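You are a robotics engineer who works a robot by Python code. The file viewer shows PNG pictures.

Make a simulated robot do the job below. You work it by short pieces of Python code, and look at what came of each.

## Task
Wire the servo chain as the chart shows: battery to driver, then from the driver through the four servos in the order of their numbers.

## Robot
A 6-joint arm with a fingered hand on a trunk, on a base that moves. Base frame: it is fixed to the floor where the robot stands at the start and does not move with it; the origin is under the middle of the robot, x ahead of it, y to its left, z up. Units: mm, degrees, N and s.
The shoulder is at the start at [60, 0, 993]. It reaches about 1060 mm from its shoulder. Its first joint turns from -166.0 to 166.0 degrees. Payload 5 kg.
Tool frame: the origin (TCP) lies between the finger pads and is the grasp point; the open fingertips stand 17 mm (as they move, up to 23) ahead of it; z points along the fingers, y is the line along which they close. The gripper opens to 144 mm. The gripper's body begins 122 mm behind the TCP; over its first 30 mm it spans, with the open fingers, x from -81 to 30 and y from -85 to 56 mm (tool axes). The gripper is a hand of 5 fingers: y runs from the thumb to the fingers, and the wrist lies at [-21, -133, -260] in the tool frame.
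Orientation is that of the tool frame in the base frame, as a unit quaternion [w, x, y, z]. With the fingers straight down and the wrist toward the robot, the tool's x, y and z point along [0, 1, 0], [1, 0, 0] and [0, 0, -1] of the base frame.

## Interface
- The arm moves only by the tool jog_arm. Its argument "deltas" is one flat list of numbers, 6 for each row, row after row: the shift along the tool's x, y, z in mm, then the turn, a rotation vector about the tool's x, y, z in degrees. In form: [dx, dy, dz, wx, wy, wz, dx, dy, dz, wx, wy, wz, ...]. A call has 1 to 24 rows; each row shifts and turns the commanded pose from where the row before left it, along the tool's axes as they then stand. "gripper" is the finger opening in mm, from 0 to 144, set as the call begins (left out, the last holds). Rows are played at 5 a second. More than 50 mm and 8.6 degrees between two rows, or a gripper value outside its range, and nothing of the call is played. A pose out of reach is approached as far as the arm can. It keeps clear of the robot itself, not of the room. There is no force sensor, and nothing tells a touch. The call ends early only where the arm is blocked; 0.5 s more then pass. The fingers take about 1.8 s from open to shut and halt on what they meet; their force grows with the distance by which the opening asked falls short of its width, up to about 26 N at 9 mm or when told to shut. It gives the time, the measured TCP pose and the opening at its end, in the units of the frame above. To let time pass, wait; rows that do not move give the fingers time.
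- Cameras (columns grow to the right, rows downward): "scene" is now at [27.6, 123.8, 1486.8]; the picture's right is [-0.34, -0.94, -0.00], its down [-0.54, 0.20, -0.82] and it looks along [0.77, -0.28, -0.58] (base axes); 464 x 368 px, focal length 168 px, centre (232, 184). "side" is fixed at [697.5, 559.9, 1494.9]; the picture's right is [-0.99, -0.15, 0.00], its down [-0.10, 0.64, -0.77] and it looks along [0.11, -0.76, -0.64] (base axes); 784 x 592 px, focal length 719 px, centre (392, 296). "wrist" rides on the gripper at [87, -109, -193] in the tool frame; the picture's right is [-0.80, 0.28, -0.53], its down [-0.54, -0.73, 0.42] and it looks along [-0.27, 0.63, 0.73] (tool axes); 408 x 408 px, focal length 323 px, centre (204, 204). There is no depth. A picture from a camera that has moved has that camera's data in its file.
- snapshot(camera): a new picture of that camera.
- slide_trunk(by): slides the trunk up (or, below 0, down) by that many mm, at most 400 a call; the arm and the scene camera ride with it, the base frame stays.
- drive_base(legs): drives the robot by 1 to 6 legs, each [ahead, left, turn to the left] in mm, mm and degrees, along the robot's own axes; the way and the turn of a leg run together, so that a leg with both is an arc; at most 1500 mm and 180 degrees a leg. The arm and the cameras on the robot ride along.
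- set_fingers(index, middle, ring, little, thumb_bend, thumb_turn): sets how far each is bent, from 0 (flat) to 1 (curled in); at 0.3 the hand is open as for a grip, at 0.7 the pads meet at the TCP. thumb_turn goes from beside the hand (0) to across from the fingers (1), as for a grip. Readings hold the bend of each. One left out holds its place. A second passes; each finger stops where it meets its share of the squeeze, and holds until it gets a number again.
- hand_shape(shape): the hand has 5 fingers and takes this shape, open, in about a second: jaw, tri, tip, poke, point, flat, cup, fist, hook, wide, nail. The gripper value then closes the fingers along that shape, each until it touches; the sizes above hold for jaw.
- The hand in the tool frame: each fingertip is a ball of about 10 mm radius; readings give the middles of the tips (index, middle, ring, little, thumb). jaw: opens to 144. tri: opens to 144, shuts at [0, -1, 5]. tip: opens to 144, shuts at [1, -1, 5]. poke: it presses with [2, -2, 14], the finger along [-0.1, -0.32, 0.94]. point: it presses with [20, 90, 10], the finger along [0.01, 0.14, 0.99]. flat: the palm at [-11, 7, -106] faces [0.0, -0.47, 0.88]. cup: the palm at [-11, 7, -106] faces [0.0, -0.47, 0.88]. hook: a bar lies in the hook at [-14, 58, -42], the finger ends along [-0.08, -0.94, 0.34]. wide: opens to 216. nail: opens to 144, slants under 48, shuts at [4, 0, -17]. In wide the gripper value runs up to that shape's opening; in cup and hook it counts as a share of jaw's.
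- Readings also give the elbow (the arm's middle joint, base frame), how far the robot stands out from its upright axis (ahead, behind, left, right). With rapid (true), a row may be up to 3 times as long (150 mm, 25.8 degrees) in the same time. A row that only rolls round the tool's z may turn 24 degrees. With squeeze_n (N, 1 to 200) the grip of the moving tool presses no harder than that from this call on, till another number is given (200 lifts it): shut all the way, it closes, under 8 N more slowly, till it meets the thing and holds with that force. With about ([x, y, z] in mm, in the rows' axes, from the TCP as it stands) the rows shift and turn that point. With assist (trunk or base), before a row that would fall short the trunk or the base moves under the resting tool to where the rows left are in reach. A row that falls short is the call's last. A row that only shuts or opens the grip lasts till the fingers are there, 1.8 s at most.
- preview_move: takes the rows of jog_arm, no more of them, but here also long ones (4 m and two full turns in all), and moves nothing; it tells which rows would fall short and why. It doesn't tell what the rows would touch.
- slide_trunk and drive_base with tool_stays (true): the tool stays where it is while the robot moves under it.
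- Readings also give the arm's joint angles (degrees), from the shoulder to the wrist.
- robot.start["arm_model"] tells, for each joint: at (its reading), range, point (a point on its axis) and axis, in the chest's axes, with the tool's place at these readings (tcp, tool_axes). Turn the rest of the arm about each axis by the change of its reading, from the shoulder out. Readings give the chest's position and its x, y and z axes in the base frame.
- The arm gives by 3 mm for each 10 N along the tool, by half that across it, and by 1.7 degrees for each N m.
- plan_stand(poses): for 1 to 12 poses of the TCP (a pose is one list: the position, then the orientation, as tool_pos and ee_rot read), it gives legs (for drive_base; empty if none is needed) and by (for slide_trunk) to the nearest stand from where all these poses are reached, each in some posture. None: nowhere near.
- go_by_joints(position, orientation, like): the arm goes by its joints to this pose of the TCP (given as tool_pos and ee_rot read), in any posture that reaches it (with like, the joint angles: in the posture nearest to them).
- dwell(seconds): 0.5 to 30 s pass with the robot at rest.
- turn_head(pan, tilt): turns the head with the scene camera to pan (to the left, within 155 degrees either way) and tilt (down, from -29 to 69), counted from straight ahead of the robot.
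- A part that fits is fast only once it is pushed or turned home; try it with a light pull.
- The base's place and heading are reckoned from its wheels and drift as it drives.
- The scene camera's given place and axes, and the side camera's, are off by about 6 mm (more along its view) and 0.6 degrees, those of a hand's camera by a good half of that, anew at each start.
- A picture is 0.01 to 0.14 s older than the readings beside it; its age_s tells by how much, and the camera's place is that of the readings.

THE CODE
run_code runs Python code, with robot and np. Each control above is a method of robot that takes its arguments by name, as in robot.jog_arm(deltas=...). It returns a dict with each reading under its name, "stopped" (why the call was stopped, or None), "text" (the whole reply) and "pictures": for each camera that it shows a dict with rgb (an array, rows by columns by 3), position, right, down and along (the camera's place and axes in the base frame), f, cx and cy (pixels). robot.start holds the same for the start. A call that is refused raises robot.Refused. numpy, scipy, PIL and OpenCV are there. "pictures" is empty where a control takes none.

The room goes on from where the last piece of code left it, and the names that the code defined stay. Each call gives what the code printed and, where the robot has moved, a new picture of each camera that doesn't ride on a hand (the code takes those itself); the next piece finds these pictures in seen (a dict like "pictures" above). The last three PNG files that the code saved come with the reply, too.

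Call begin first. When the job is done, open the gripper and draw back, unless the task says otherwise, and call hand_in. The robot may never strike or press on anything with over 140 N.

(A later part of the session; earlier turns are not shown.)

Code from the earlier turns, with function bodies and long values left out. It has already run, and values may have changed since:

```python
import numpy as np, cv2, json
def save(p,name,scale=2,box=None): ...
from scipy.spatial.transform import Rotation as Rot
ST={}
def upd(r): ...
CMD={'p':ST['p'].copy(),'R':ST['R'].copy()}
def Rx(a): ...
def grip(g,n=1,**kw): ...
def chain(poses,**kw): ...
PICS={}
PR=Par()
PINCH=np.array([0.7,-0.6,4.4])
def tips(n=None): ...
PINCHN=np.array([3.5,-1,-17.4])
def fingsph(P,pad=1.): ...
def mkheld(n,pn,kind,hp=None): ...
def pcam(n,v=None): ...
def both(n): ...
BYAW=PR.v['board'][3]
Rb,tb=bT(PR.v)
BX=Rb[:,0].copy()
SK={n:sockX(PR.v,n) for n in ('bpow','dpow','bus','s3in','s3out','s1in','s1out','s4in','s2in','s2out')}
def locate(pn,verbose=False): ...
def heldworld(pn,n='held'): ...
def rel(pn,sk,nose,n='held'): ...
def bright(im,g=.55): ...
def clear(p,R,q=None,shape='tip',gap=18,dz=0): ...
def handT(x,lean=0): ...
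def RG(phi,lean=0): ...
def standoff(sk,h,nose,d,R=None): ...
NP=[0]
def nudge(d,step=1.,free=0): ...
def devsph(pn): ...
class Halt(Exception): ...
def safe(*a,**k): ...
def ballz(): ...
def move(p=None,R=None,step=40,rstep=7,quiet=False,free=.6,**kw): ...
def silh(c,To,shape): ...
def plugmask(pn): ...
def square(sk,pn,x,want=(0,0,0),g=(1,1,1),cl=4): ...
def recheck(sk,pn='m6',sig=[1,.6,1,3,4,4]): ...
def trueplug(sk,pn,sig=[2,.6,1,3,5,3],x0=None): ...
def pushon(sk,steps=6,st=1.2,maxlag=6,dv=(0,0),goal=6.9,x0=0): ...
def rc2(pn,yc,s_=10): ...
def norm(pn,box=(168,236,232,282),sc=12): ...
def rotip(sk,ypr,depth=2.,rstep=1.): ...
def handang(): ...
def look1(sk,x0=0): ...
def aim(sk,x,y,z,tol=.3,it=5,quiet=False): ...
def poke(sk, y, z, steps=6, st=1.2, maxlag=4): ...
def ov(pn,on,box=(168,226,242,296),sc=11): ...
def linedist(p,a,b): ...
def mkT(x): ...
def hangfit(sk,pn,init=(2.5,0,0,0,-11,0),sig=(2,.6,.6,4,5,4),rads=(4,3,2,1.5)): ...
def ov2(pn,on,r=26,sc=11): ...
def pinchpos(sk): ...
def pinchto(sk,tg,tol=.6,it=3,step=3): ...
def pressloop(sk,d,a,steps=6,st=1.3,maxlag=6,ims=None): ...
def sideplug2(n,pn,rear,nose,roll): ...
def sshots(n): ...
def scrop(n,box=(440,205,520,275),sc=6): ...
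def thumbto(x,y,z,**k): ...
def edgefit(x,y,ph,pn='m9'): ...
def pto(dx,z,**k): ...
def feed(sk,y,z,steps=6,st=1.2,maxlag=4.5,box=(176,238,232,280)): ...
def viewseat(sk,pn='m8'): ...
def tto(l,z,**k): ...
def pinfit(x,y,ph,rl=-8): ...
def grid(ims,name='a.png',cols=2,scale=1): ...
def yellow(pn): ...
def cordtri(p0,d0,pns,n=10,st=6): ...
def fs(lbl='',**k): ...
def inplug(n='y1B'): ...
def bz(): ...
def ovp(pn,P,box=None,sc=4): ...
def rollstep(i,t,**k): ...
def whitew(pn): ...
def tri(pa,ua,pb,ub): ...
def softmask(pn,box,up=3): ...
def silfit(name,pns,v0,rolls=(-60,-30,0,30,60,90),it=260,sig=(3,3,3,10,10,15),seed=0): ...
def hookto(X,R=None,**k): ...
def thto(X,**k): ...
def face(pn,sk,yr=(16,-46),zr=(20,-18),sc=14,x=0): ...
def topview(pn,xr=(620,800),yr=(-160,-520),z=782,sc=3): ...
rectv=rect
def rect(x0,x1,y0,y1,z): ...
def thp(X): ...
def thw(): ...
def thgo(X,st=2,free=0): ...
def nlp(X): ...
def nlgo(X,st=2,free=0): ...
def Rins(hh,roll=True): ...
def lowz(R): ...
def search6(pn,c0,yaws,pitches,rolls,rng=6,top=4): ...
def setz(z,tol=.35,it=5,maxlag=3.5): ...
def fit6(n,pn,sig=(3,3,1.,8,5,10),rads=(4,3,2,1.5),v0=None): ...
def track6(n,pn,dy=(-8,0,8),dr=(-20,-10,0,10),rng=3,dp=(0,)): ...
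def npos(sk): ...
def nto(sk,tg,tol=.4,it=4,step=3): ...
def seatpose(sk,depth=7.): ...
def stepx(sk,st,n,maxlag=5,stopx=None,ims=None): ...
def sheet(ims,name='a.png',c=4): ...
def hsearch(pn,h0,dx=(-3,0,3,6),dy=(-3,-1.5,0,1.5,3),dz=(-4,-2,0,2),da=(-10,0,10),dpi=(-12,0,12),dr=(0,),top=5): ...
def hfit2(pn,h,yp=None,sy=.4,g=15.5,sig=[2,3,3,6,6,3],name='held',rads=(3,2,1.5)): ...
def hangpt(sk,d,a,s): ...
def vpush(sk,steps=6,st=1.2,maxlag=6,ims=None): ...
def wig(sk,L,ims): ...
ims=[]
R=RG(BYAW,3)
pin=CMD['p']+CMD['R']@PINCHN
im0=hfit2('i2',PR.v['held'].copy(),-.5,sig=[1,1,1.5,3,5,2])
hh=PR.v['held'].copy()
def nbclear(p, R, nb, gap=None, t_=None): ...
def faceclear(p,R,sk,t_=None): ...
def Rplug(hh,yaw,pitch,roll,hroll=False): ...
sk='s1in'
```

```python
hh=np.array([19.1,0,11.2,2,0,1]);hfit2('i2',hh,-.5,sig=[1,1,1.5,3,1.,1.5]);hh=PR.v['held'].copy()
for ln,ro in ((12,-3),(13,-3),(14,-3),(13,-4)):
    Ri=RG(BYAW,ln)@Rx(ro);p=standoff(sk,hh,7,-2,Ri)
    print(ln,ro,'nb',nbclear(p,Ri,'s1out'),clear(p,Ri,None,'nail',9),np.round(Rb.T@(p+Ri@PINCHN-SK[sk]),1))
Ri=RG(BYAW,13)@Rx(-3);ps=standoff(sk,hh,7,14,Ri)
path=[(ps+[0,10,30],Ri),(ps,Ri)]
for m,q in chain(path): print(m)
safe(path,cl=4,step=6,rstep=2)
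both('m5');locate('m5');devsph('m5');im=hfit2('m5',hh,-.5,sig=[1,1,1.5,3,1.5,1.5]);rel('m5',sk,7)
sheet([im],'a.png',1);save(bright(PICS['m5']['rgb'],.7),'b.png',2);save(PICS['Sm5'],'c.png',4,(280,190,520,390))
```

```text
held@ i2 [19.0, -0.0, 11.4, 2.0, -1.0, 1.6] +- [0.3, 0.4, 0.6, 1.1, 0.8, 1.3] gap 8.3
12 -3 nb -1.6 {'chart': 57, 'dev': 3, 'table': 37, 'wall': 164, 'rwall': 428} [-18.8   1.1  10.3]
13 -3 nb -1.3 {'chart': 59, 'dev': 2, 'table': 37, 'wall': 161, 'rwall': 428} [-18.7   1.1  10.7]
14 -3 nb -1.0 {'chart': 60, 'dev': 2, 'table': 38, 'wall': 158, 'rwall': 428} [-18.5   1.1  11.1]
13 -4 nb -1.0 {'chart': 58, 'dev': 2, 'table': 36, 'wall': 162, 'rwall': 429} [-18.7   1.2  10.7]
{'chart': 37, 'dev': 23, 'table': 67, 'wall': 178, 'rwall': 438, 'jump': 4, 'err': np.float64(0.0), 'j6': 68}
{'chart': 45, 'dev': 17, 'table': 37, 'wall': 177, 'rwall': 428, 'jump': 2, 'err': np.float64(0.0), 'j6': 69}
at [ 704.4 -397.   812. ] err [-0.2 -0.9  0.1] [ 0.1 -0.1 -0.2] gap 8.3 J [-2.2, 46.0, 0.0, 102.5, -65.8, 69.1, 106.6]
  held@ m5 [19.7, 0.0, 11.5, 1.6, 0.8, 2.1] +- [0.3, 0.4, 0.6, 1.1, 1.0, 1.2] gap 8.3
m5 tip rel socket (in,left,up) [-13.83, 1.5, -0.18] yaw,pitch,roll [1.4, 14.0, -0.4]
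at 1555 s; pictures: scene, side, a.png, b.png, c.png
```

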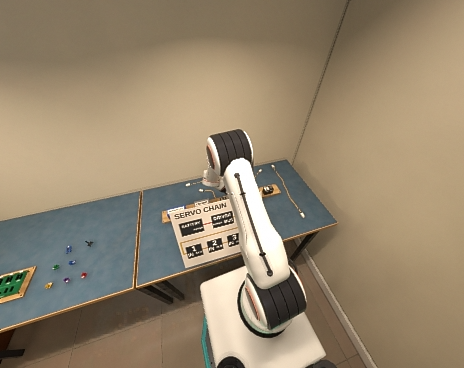

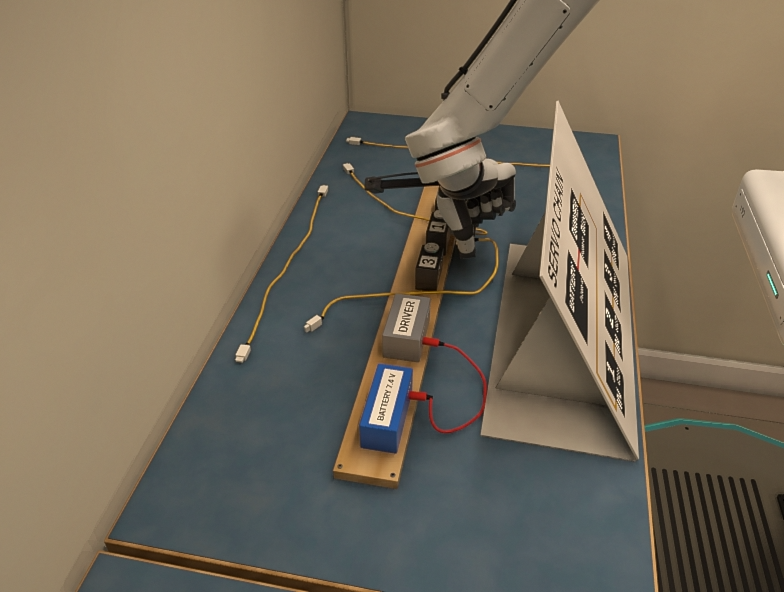

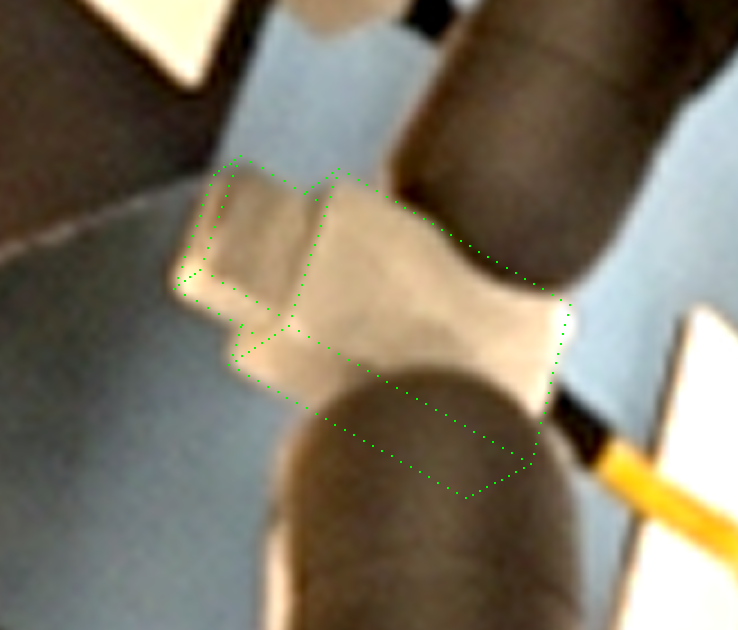

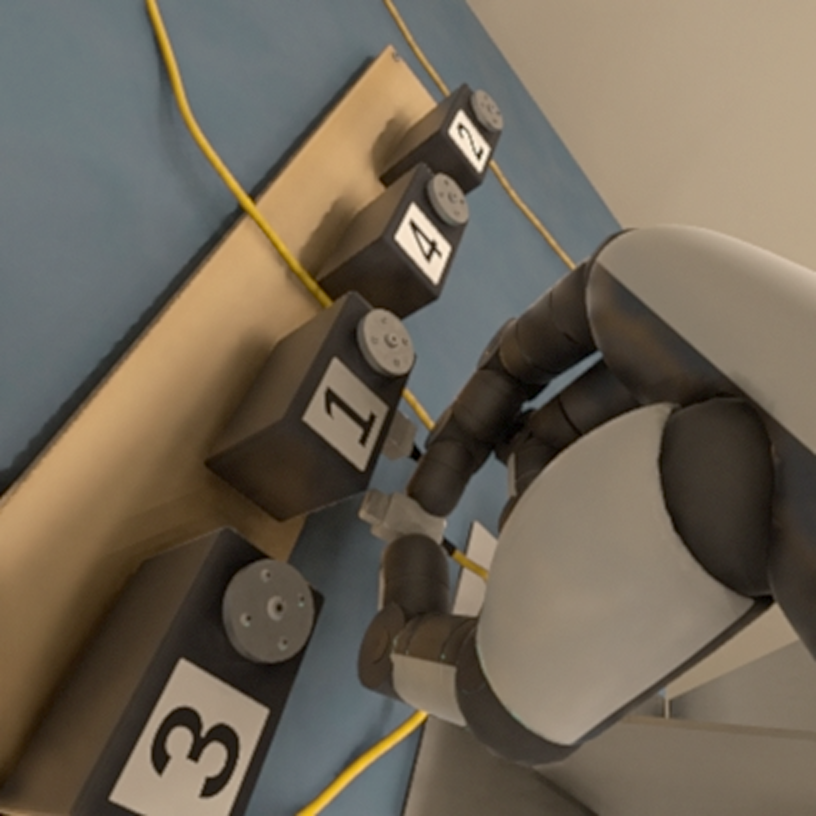

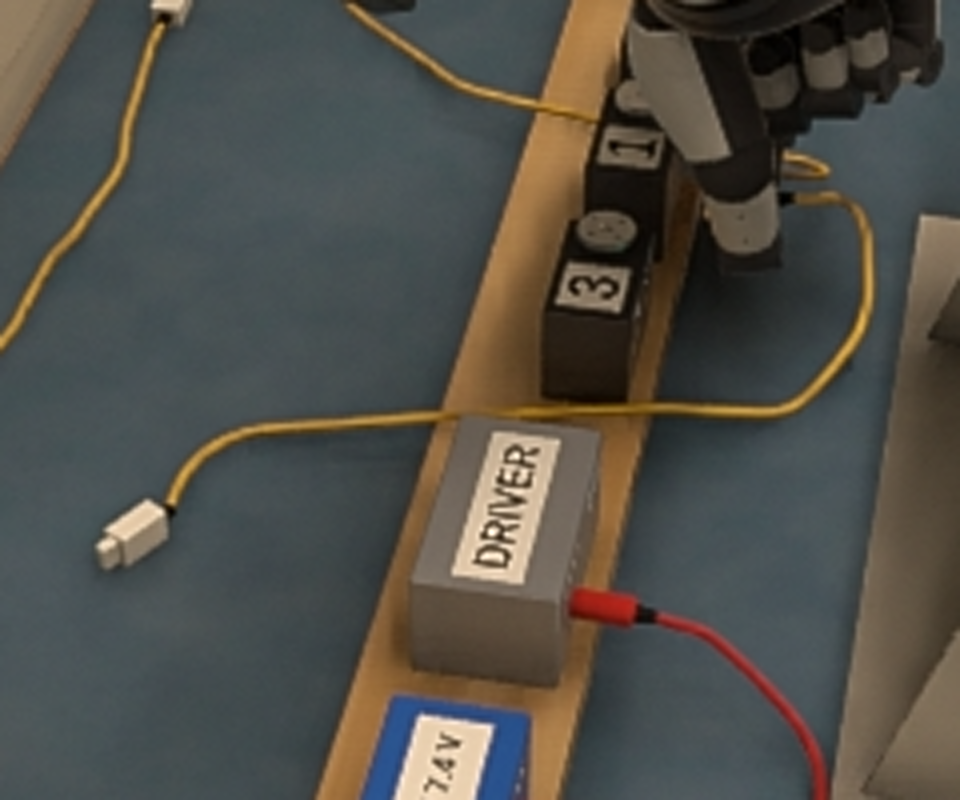

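```python
PR.v['held'][:]=[19.4,0,11.3,1.7,0,1.5]
aim(sk,-7,0,.3,tol=.5)
n,q=npos(sk);devsph(n);im=hfit2(n,PR.v['held'].copy(),-.5,sig=[.5,.5,.7,2,1,1]);rel(n,sk,7)
aim(sk,-3.5,0,.3,tol=.4);aim(sk,-1.5,0,.3)
ims=[];stepx(sk,1.,5,maxlag=2.6,stopx=2.0,ims=ims);sheet(ims);sheet([im,ov('k%d'%NP[0],[],(160,216,242,286),9)],'b.png',2)
```

```text
aim [-7.7  0.2  0.3] tries 1 lag [-0.9  1.5  1.4]
  held@ k281 [19.5, -0.0, 11.4, 1.4, 0.4, 1.6] +- [0.2, 0.3, 0.4, 1.1, 0.9, 0.9] gap 8.3
k281 tip rel socket (in,left,up) [-7.62, 0.12, 0.28] yaw,pitch,roll [1.2, 13.5, -0.9]
aim [-3.   0.1 -0.1] tries 1 lag [ 0.2  1.3 -1. ]
aim [-1.3 -0.2  0.2] tries 3 lag [ 1.3  0.8 -0.6]
k288 pinch [-21.6   1.5  11.9] tip [-0.6  0.3  0.8] lag [ 1.   1.2 -1.1] gap 8.3
k289 pinch [-21.    1.9  11.5] tip [0.  0.6 0.5] lag [0.5 0.9 0.1] gap 8.3
k290 pinch [-20.3   2.3  11.4] tip [0.7 1.1 0.4] lag [0.2 0.7 0.5] gap 8.3
k291 pinch [-20.    2.   11.4] tip [1.  0.8 0.4] lag [ 0.3  0.3 -0.6] gap 8.2
k292 pinch [-19.1   1.9  11.5] tip [1.9 0.6 0.5] lag [-0.5  0.2 -0.8] gap 8.2
at 1560 s; pictures: scene, side, a.png, b.png
```

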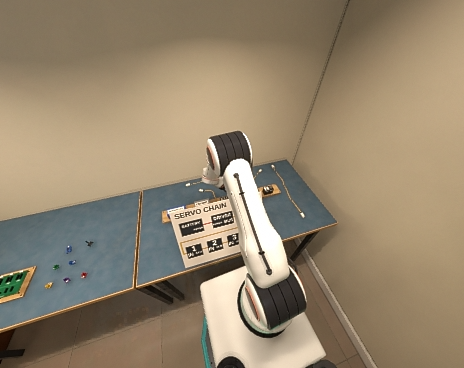

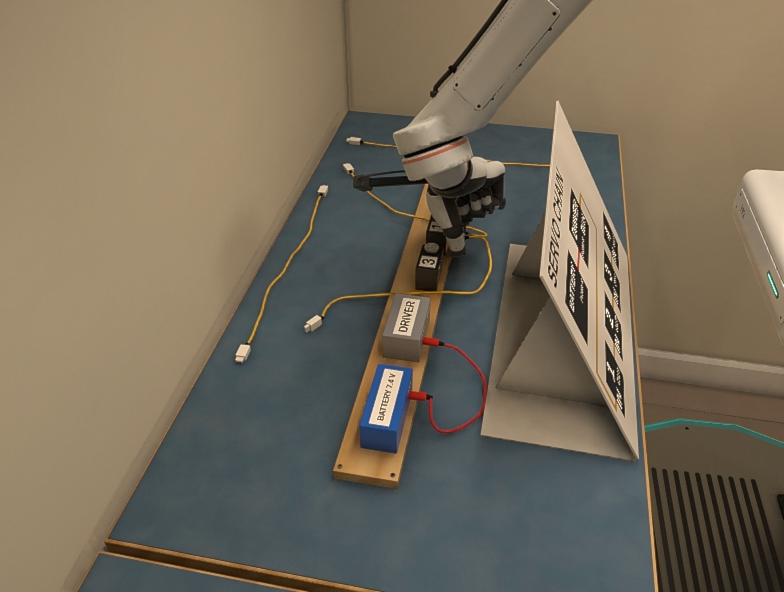

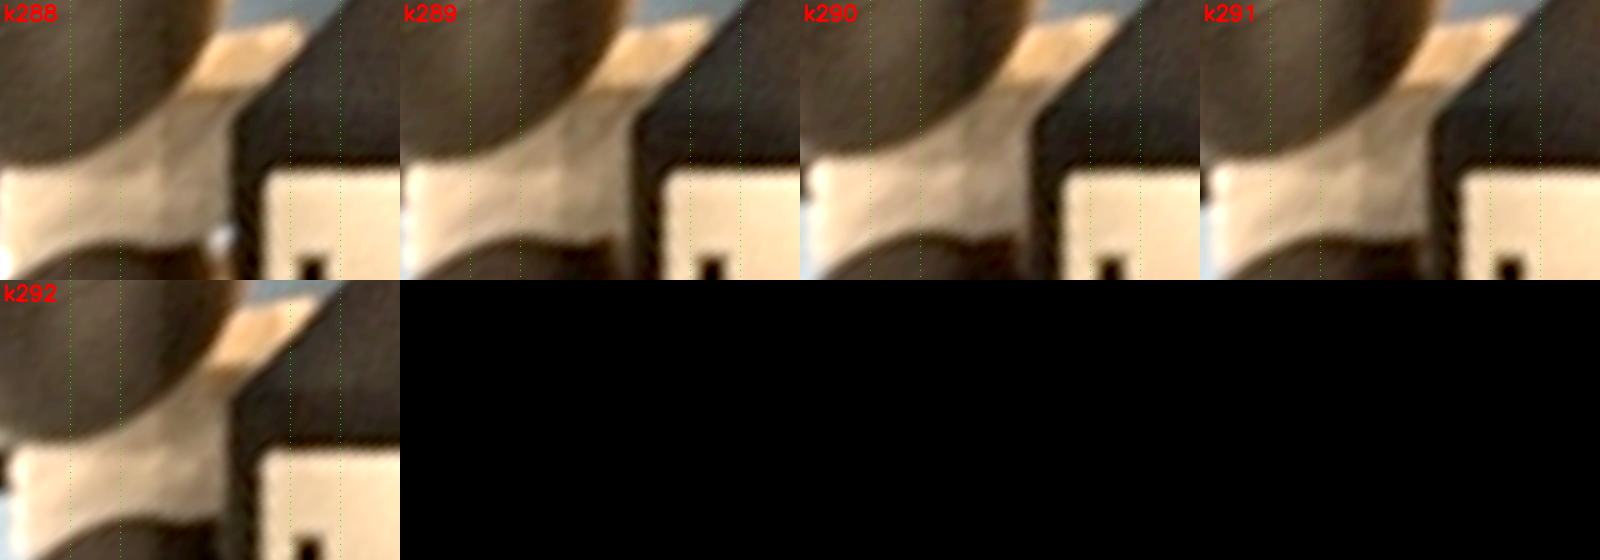

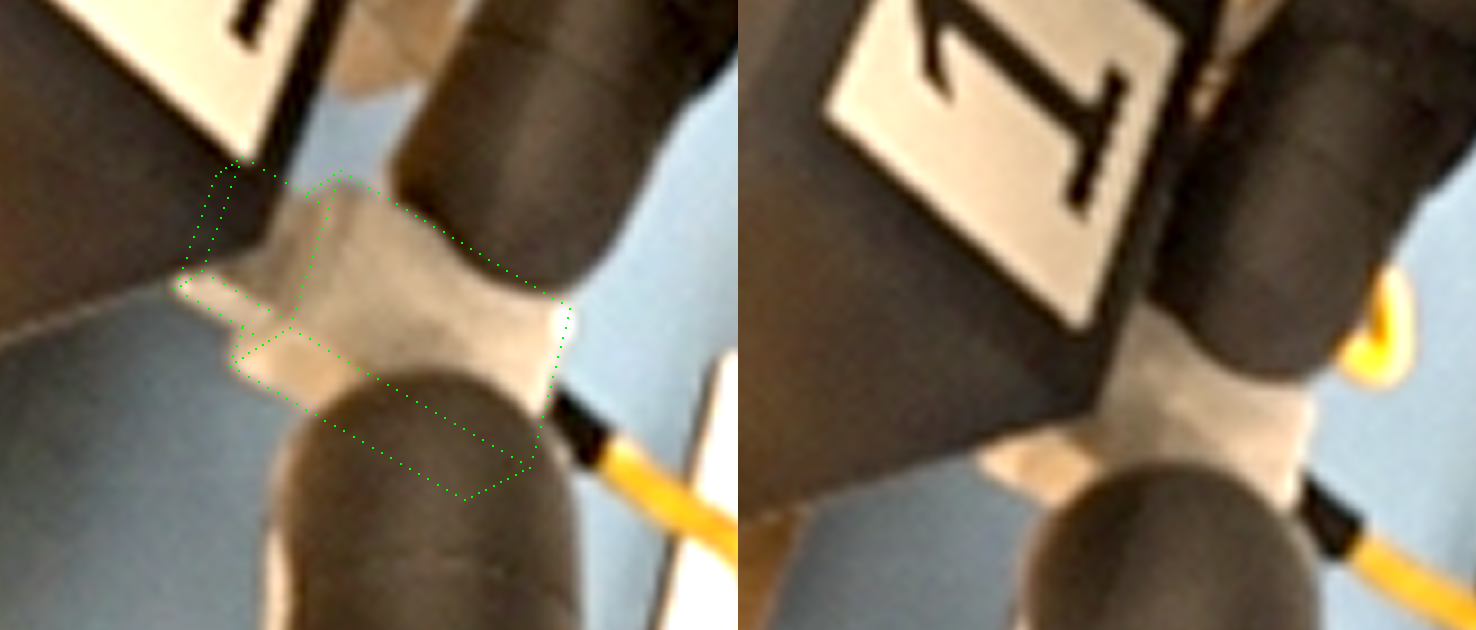

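```python
ims=[];nudge([0,-.4,0]);stepx(sk,.9,3,maxlag=2.4,stopx=3.2,ims=ims);n='k%d'%NP[0]
sheet([ov('k292',[mkheld('held','k292','white')[1]],(160,226,242,296),9),ov(n,[mkheld('held',n,'white')[1]],(160,226,242,296),9)],'b.png',2);print(tips().tolist())
```

```text
k293 pinch [-19.1   1.9  11.6] tip [1.9 0.6 0.6] lag [-1.3  0.5 -0.8] gap 8.2
k294 pinch [-18.9   1.9  11.6] tip [2.1 0.6 0.6] lag [-2.4  0.5 -0.2] gap 8.2
[[5.0, 14.2, -15.9], [2.8, -16.0, -17.2]]
at 1561 s; pictures: scene, side, b.png
```

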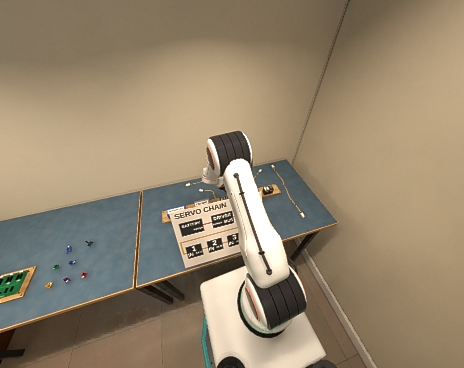

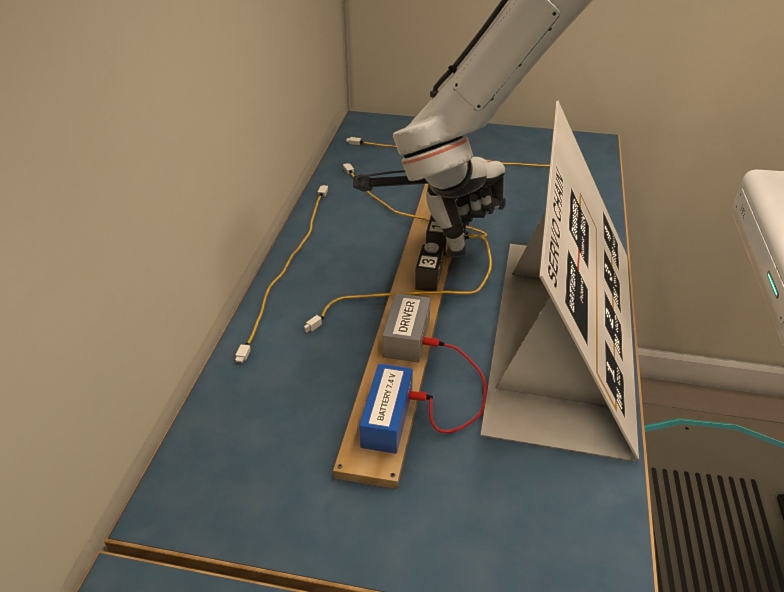

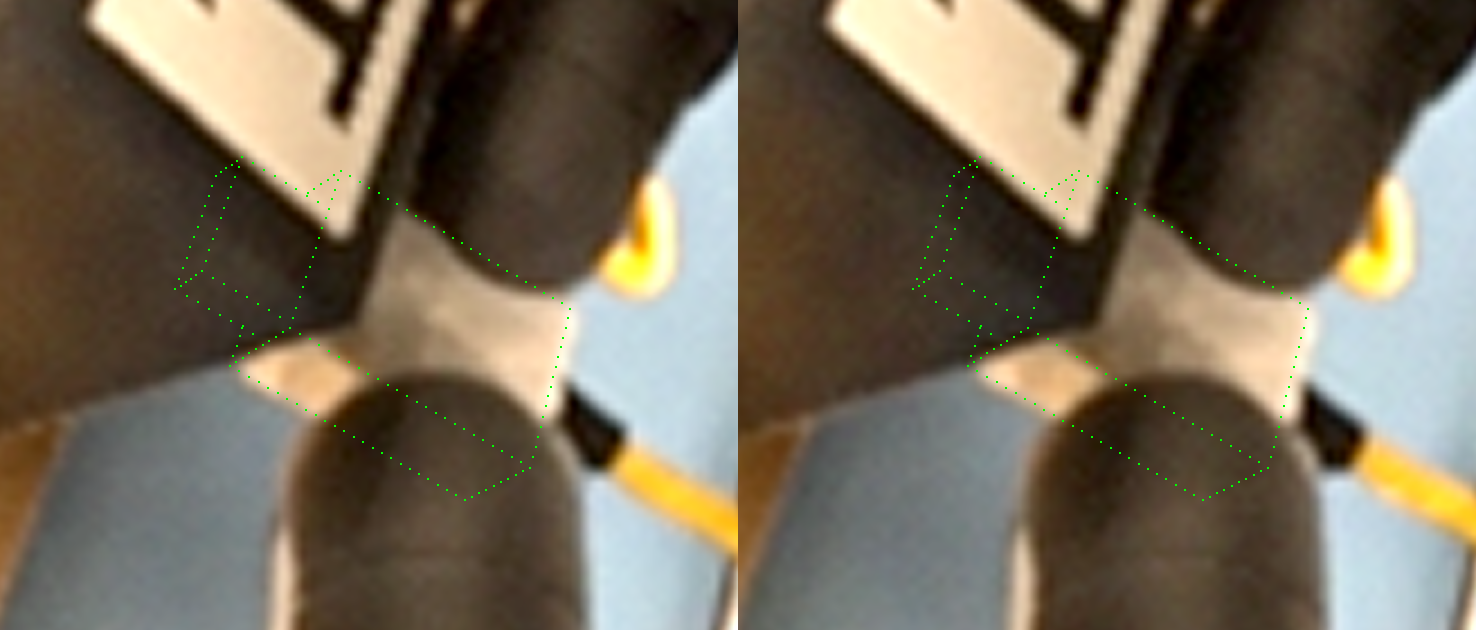

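```python
ims=[]
for i in range(2):
    rotip(sk,[0,-2.7,0],depth=2.);n,q=npos(sk);R_,t_=heldworld(n);print(n,np.round(q,1),np.round(Rb.T@(t_+R_[:,0]*7-SK[sk]),1),'lag',np.round(Rb.T@(ST['p']-CMD['p']),1),handang(),ST['r']['finger_gap'],tips().tolist())
    ims.append(ov(n,[mkheld('held',n,'white')[1]],(160,206,242,296),9))
sheet(ims,'b.png',2)
```

```text
k295 [-18.8   1.4  11.1] [2.7 0.1 0.9] lag [-2.4  1.   0.4] [-0.4 10.3 -3. ] 8.2 [[5.0, 14.2, -15.9], [2.8, -16.0, -17.2]]
k296 [-19.3   1.5  10.4] [2.6 0.3 1.3] lag [-1.5  0.2  0.6] [-0.1  7.4 -2.9] 8.3 [[5.0, 14.2, -15.9], [4.2, -17.5, -18.6]]
at 1563 s; pictures: scene, side, b.png
```

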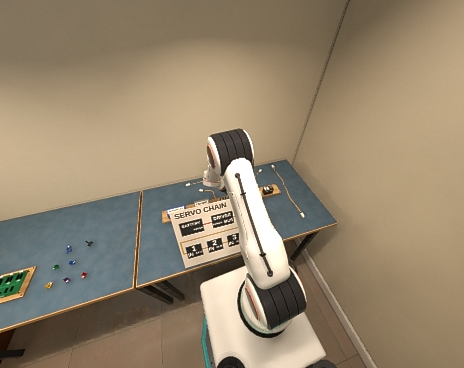

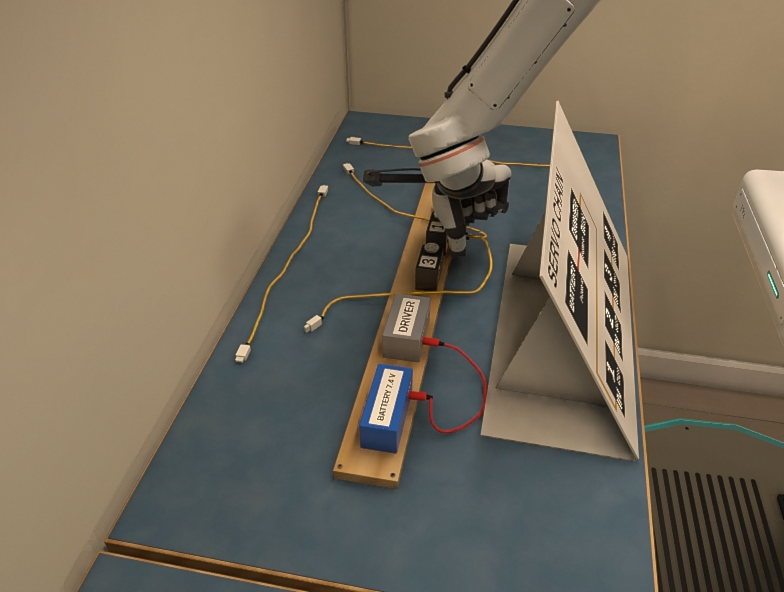

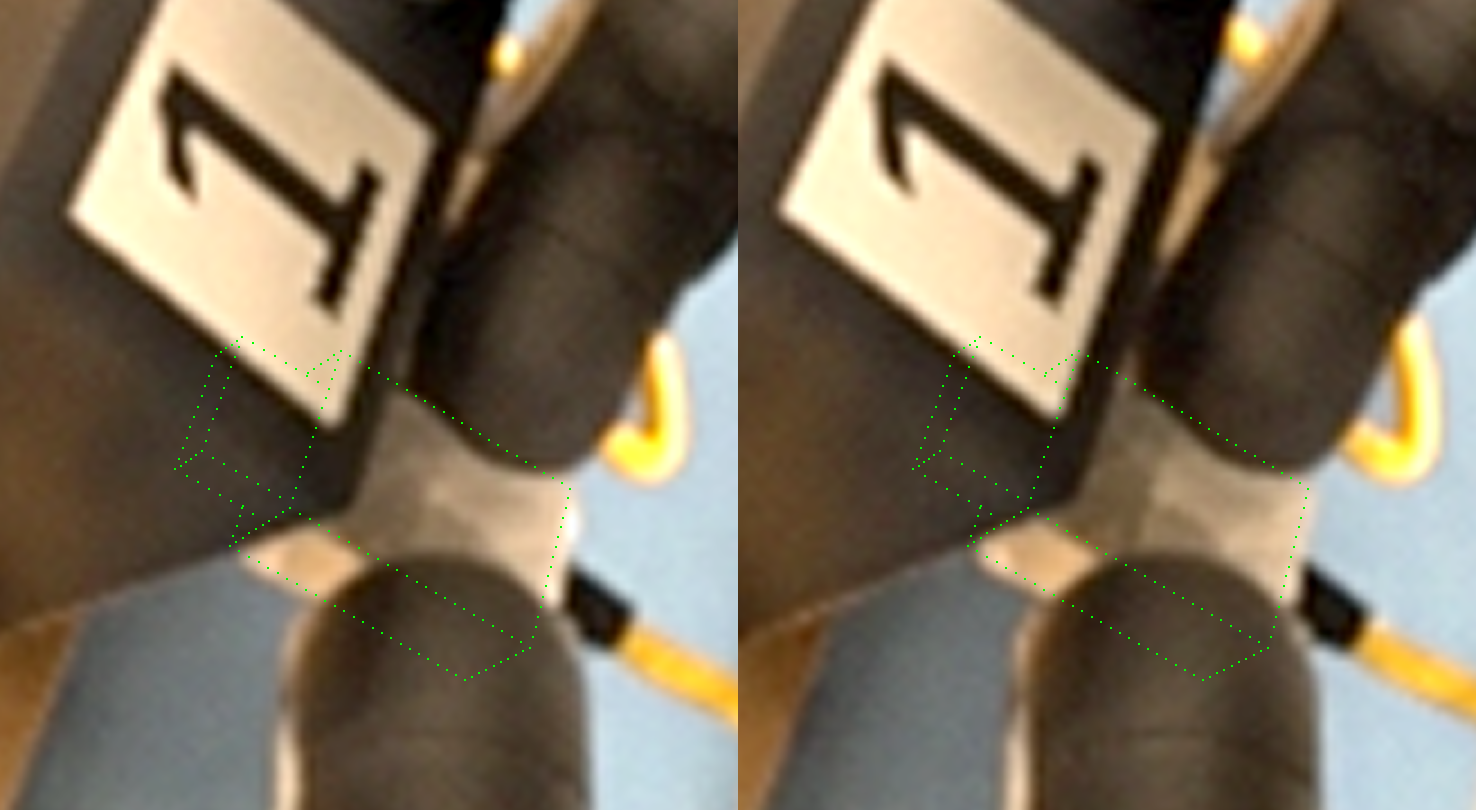

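```python
nudge([-1,0,0],1);grip(16,n=3);n,q=npos(sk);ims=[ov(n,[],(160,226,242,296),8)]
nudge([0,0,5],1.5);grip(21,n=2);nudge([-2,0,9],3);nudge([-12,0,12],6,free=.6)
n,q=pinchpos(sk);devsph(n);d,a=hangfit(sk,n,(2.,0,0,0,-14,0));ims+=[cv2.resize(ov2(n,['seat'],30,8),ims[0].shape[1::-1])]
sheet(ims,'a.png',2);save(PICS['S'+n],'b.png',10,(430,205,510,275))
```

```text
s1in k298 tip [2.6, 0.3, -0.2] ang [1.8, -12.4, -0.6] +- [1.1, 0.5, 0.6, 3.0, 4.2, 3.6]
at 1570 s; pictures: scene, side, a.png, b.png
```

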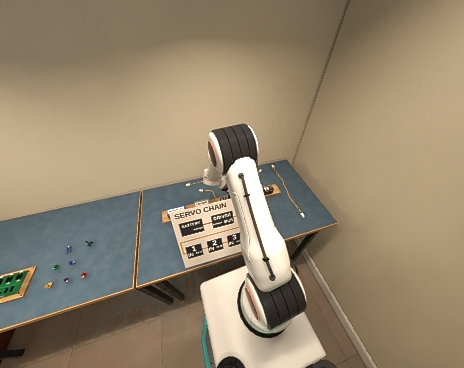

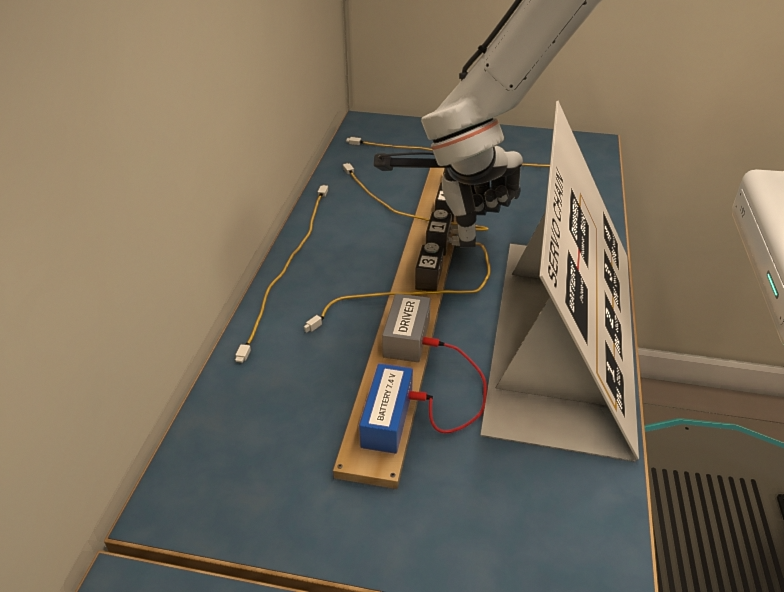

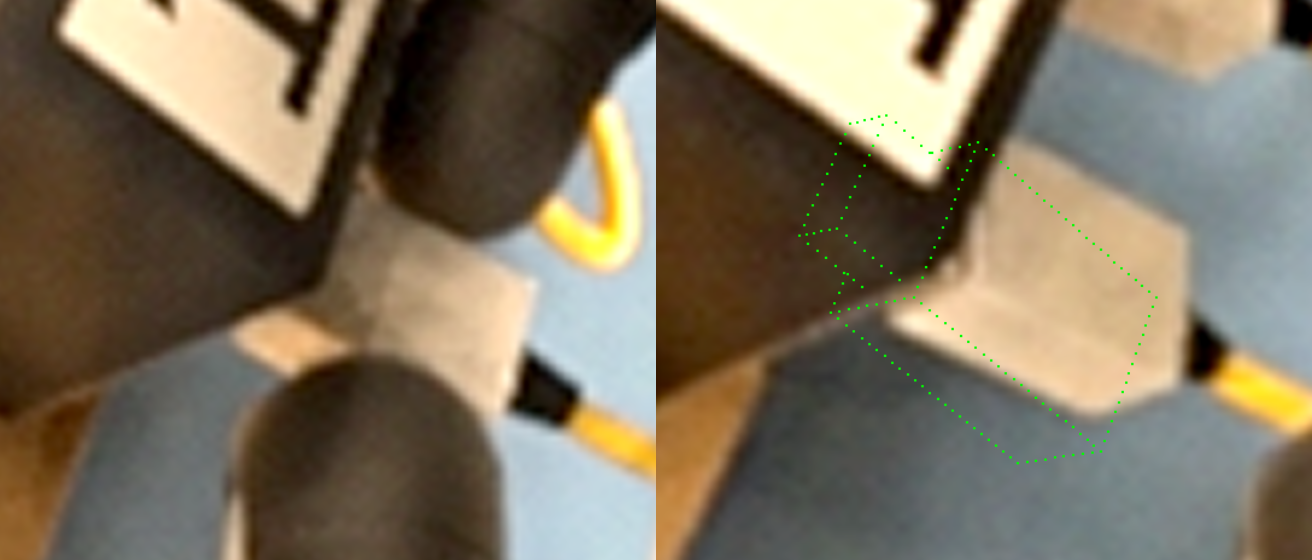

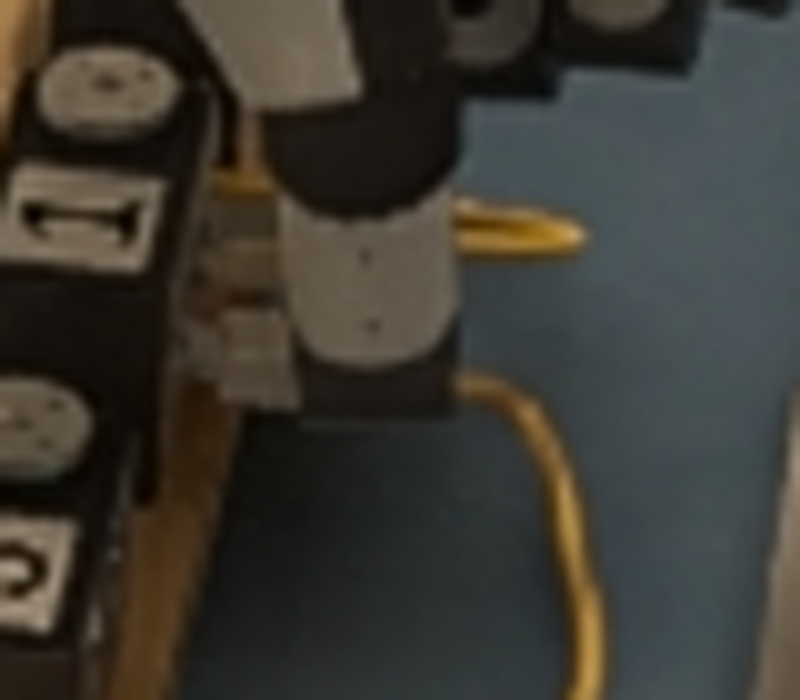

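```python
def hangsearch(sk,pn,xs=(-1,0,1,2),ys=(-1,0,1),zs=(-1,0,1),yaws=range(-15,26,5),pits=range(-30,6,5),rolls=(-10,0,10),top=6):
    import itertools
    w=plugmask(pn);c=pcam(pn);L=[]
    for a in itertools.product(yaws,pits,rolls):
        R=Rb@Rot.from_euler('ZYX',a,degrees=True).as_matrix()
        for d in itertools.product(xs,ys,zs):
            L.append(((silh(c,(R,SK[sk]+Rb@np.array(d,float)-R[:,0]*7),w.shape)*w).sum(),*d,*a))
    L.sort(reverse=True);return L[:top]
L=hangsearch(sk,n,ys=(0,),zs=(0,),xs=(-2,-1,0,1,2));ims=[]
for l in L[:4]:
    print(l);d,a=hangfit(sk,n,l[1:],sig=(2,1,1,5,5,6),rads=(3,2,1.5));ims.append(ov2(n,['seat'],28,9))
sheet(ims,'a.png',2)
```

```text
(np.float64(479.0), 2, 0, 0, 10, -5, 0)
  s1in k298 tip [1.2, 0.4, 0.1] ang [12.2, -6.0, 7.2] +- [0.8, 0.5, 0.8, 1.9, 3.3, 2.8]
(np.float64(471.0), 2, 0, 0, 10, -5, -10)
  s1in k298 tip [1.0, 0.5, 0.2] ang [12.6, -6.9, -3.3] +- [0.9, 0.5, 0.8, 2.0, 3.6, 2.8]
(np.float64(469.0), 2, 0, 0, 10, -5, 10)
  s1in k298 tip [1.6, 0.4, -0.2] ang [11.3, -4.2, 11.1] +- [0.8, 0.5, 0.8, 1.8, 3.1, 2.4]
(np.float64(462.0), 1, 0, 0, 10, -5, -10)
  s1in k298 tip [0.4, 0.5, 0.3] ang [13.4, -8.1, -1.3] +- [0.9, 0.5, 0.8, 2.0, 3.5, 2.8]
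at 1570 s; pictures: a.png
```

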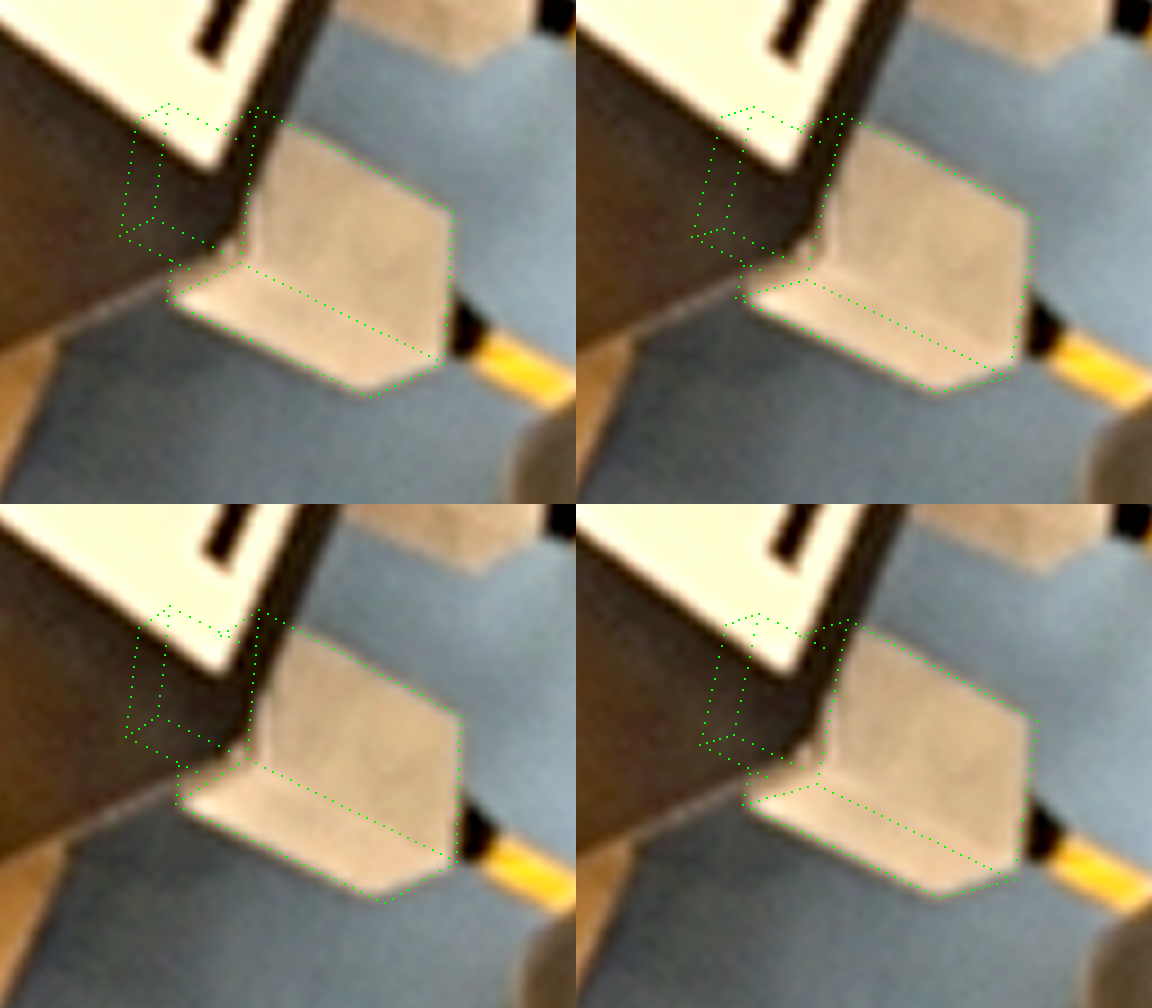

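```python
d,a=hangfit(sk,n,(1.2,.4,.1,12.2,-6,7),sig=(1,.6,.6,3,3,3),rads=(2,1.5))
R=RG(BYAW,4)
up=SK[sk]+Rb@[-24,0,78]-R@PINCH
print(clear(up,R,None,'tip',144))
safe([(CMD['p']+[3,0,20],CMD['R']),(up,R)],cl=6,step=12,rstep=3)
upd(robot.hand_shape(shape='tip'));grip(12,n=3)
tg=hangpt(sk,d,a,39.8)+[0,1,0];print('cord point',tg)
R=RG(BYAW,2)
p=SK[sk]+Rb@(tg+[0,0,24])-R@PINCH;print(chain([(p,R),(p-[0,0,24],R)]))
safe([(p,R)],cl=4,step=10,rstep=3)
n,q=pinchto(sk,tg+[0,0,24],tol=1);devsph(n);d,a=hangfit(sk,n,(*d,*a),sig=(1.5,.6,.6,4,4,4))
sheet([ov2(n,['seat'],40,8),rectv(n,sk,0,(-60,10),(-40,24),10)[:640,:704] if False else ov2(n,['seat'],40,8)][:1],'a.png',1)
```

```text
s1in k298 tip [1.2, 0.5, 0.1] ang [12.5, -6.2, 8.7] +- [0.5, 0.3, 0.5, 1.4, 2.1, 2.0]
{'chart': 35, 'dev': 45, 'table': 105, 'wall': 188, 'rwall': 377}
at [ 722.5 -397.   899.5] err [ 0.2 -0.2 -0.2] [-0.2  0.  -0.2] gap 23.0 J [-1.1, 32.0, 0.0, 109.0, -64.1, 66.1, 107.3]
cord point [-37.5  -7.1  -4.2]
[({'chart': 29, 'dev': 25, 'table': 47, 'wall': 194, 'rwall': 418, 'jump': 4, 'err': np.float64(0.0), 'j6': 57}, array([ -0.3,  36.7,   0. , 112.8, -67.7,  57.2, 119.4])), ({'chart': 33, 'dev': 24, 'table': 23, 'wall': 208, 'rwall': 418, 'jump': 3, 'err': np.float64(0.0), 'j6': 55}, array([ -0.3,  39.9,   0. , 111.9, -69. ,  55.5, 122.5]))]
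at [ 708.7 -403.3  842.2] err [ 0.5 -0.1  0.6] [-0.2  0.3  0.2] gap 12.4 J [-0.3, 36.5, 0.0, 112.8, -67.9, 57.4, 119.0]
 pinch [-38.1  -6.5  20.3]
  s1in k299 tip [0.8, 0.3, 0.3] ang [12.5, -7.1, 11.2] +- [0.2, 0.3, 0.5, 0.7, 1.0, 1.0]
at 1577 s; pictures: scene, side, a.png
```

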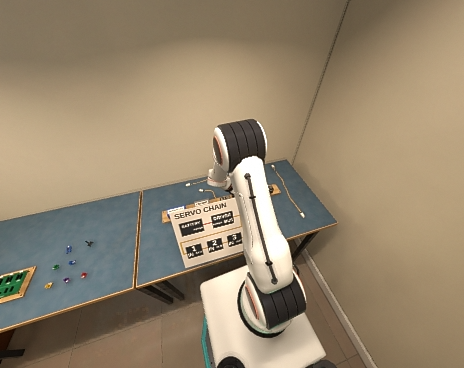

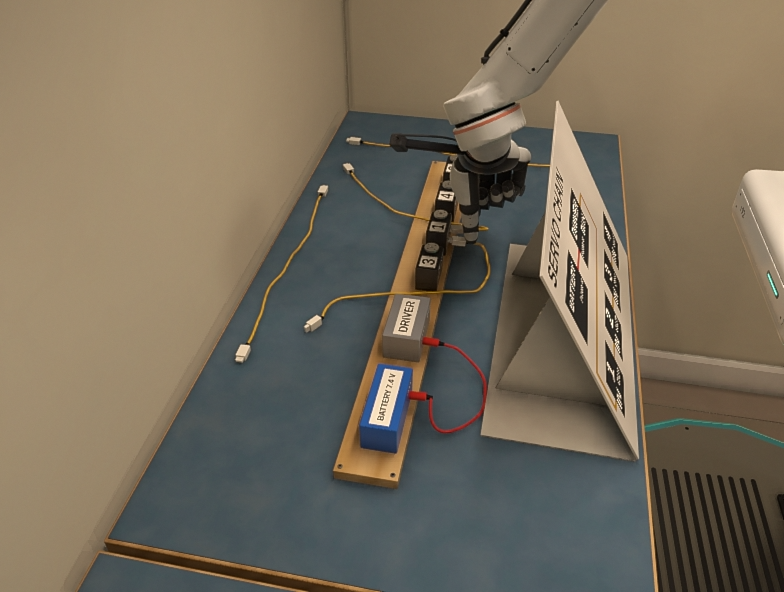

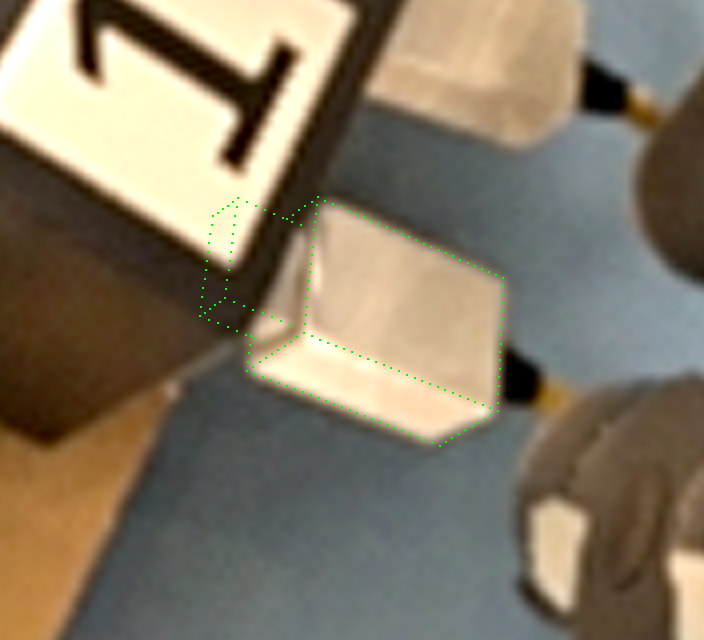

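```python
R=RG(BYAW+2,2.5)@Rx(6);pin=CMD['p']+CMD['R']@PINCH
print(clear(pin-R@PINCH-[0,0,25],R,None,'tip',12))
move(pin-R@PINCH,R,step=5,rstep=2,quiet=True,free=.4)
tg=hangpt(sk,d,a,41.3)+[0,1,0];print(tg)
n,q=pinchto(sk,tg+[0,0,10],tol=1.,it=2);n,q=pinchto(sk,tg+[0,0,-.5],tol=.7);devsph(n);d,a=hangfit(sk,n,(*d,*a),sig=(1.5,.6,.6,4,4,4));ims=[ov2(n,['seat'],34,8)]
r=grip(0,n=4,squeeze_n=6);print(r['finger_gap'],tips().tolist())
n,q=pinchpos(sk);devsph(n);print(np.round(q,1));d,a=hangfit(sk,n,(*d,*a),sig=(1.5,.6,.6,4,4,4));ims+=[ov2(n,['seat'],34,8)]
sheet(ims,'a.png',2)
```

```text
{'chart': 38, 'dev': 22, 'table': 20, 'wall': 209, 'rwall': 413}
[-39.2  -7.6  -4.9]
 pinch [-39.3  -7.3   4.2]
 pinch [-39.6  -7.4  -4.9]
  s1in k303 tip [0.9, 0.2, 0.3] ang [12.4, -7.6, 11.8] +- [0.3, 0.3, 0.5, 0.7, 1.0, 1.1]
0.3 [[1.8, 9.5, 7.1], [-0.7, -10.7, 5.2]]
[-39.3  -7.9  -5.3]
  s1in k304 tip [0.6, -0.7, 1.3] ang [12.1, -12.5, 20.0] +- [0.2, 0.3, 0.5, 0.7, 0.8, 0.9]
at 1583 s; pictures: scene, side, a.png
```

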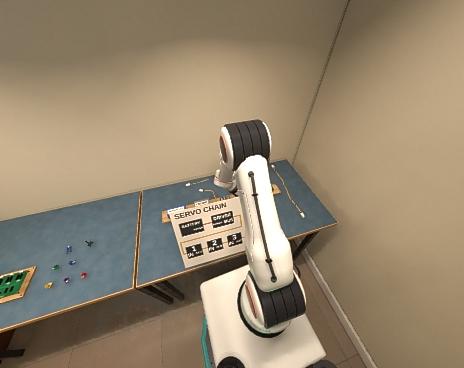

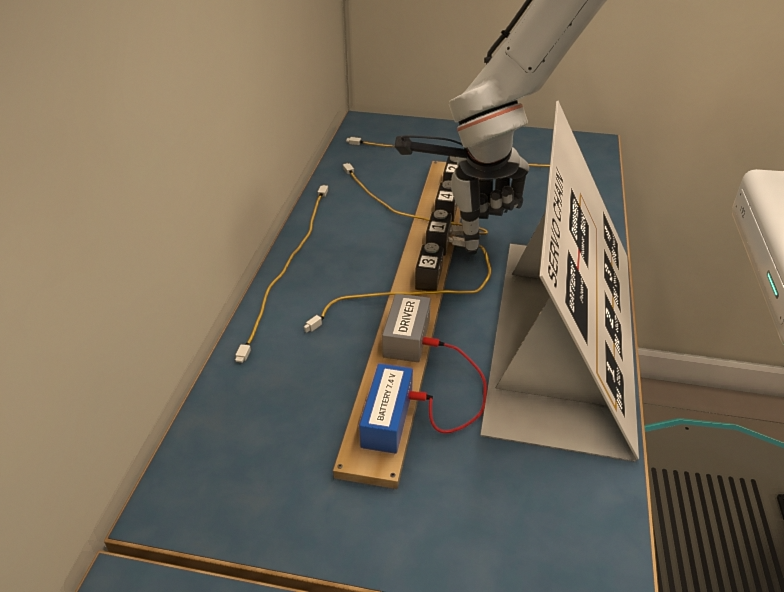

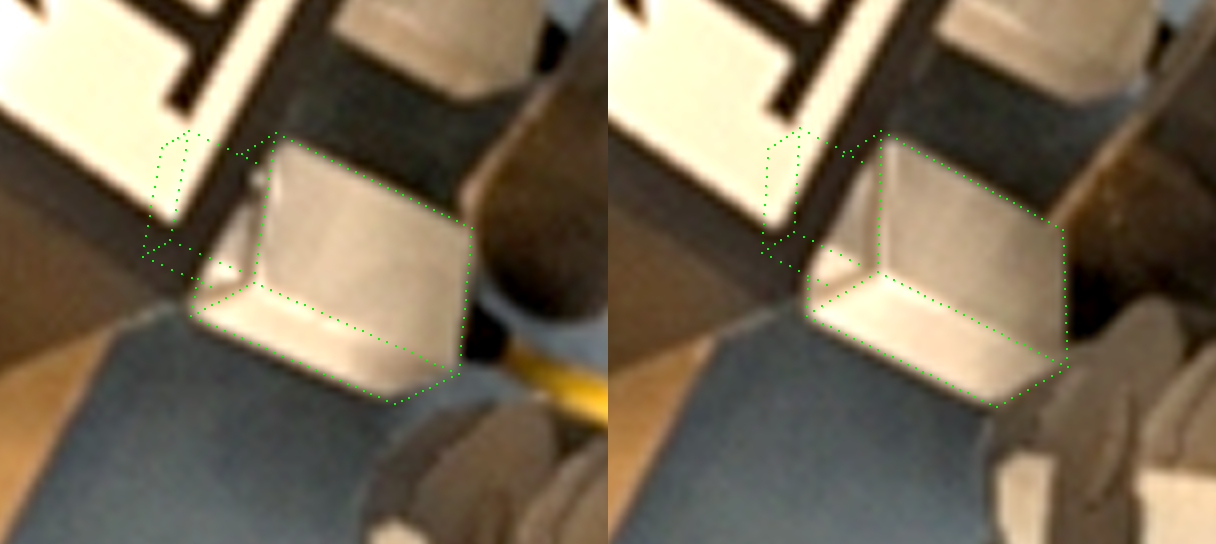

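```python
def rollpin(dr,axis=None):
    pin=CMD['p']+CMD['R']@PINCH;ax=BX if axis is None else axis
    dR=Rot.from_rotvec(np.radians(dr)*ax).as_matrix();Rn=dR@CMD['R'];p=pin-Rn@PINCH
    c=clear(p,Rn,None,'tip',2)
    if min(c['chart'],c['dev'],c['table'])<4: print(c);raise Halt('clear')
    move(p,Rn,step=3,rstep=1.5,quiet=True,free=0);return c
ims=[];q0=q.copy()
for i in range(3):
    c=rollpin(-5.5);n,q=pinchto(sk,q0+[.3,0,.8*(i+1)],tol=.7,it=1,step=1.5);devsph(n)
    d,a=hangfit(sk,n,(*d,a[0],a[1],a[2]-4),sig=(1.5,1,1,4,4,5));ims+=[ov2(n,['seat'],30,8)];print(handang(),c,'lag',np.round(Rb.T@(ST['p']-CMD['p']),1))
sheet(ims,'a.png',3)
```

```text
pinch [-39.   -7.7  -5.1]
  s1in k306 tip [0.7, -0.3, 1.6] ang [12.5, -13.1, 15.3] +- [0.4, 0.5, 0.8, 0.8, 1.0, 1.1]
[1.6 2.5 0.8] {'chart': 32, 'dev': 25, 'table': 22, 'wall': 211, 'rwall': 417} lag [-0.2 -0.8 -1.1]
 pinch [-38.9  -7.4  -4.7]
  s1in k308 tip [0.9, 0.2, 1.7] ang [13.3, -12.9, 11.4] +- [0.4, 0.5, 0.8, 0.8, 1.0, 1.0]
[ 1.3  2.7 -4.9] {'chart': 28, 'dev': 25, 'table': 22, 'wall': 211, 'rwall': 422} lag [ 0.2  1.1 -1.2]
 pinch [-39.1  -7.7  -3.3]
  s1in k309 tip [0.6, 0.5, 1.7] ang [14.2, -10.9, 7.3] +- [0.4, 0.6, 0.7, 0.9, 1.1, 1.5]
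[  1.2   2.7 -10.3] {'chart': 25, 'dev': 23, 'table': 22, 'wall': 211, 'rwall': 428} lag [-0.1  0.8  0.8]
at 1587 s; pictures: scene, side, a.png
```

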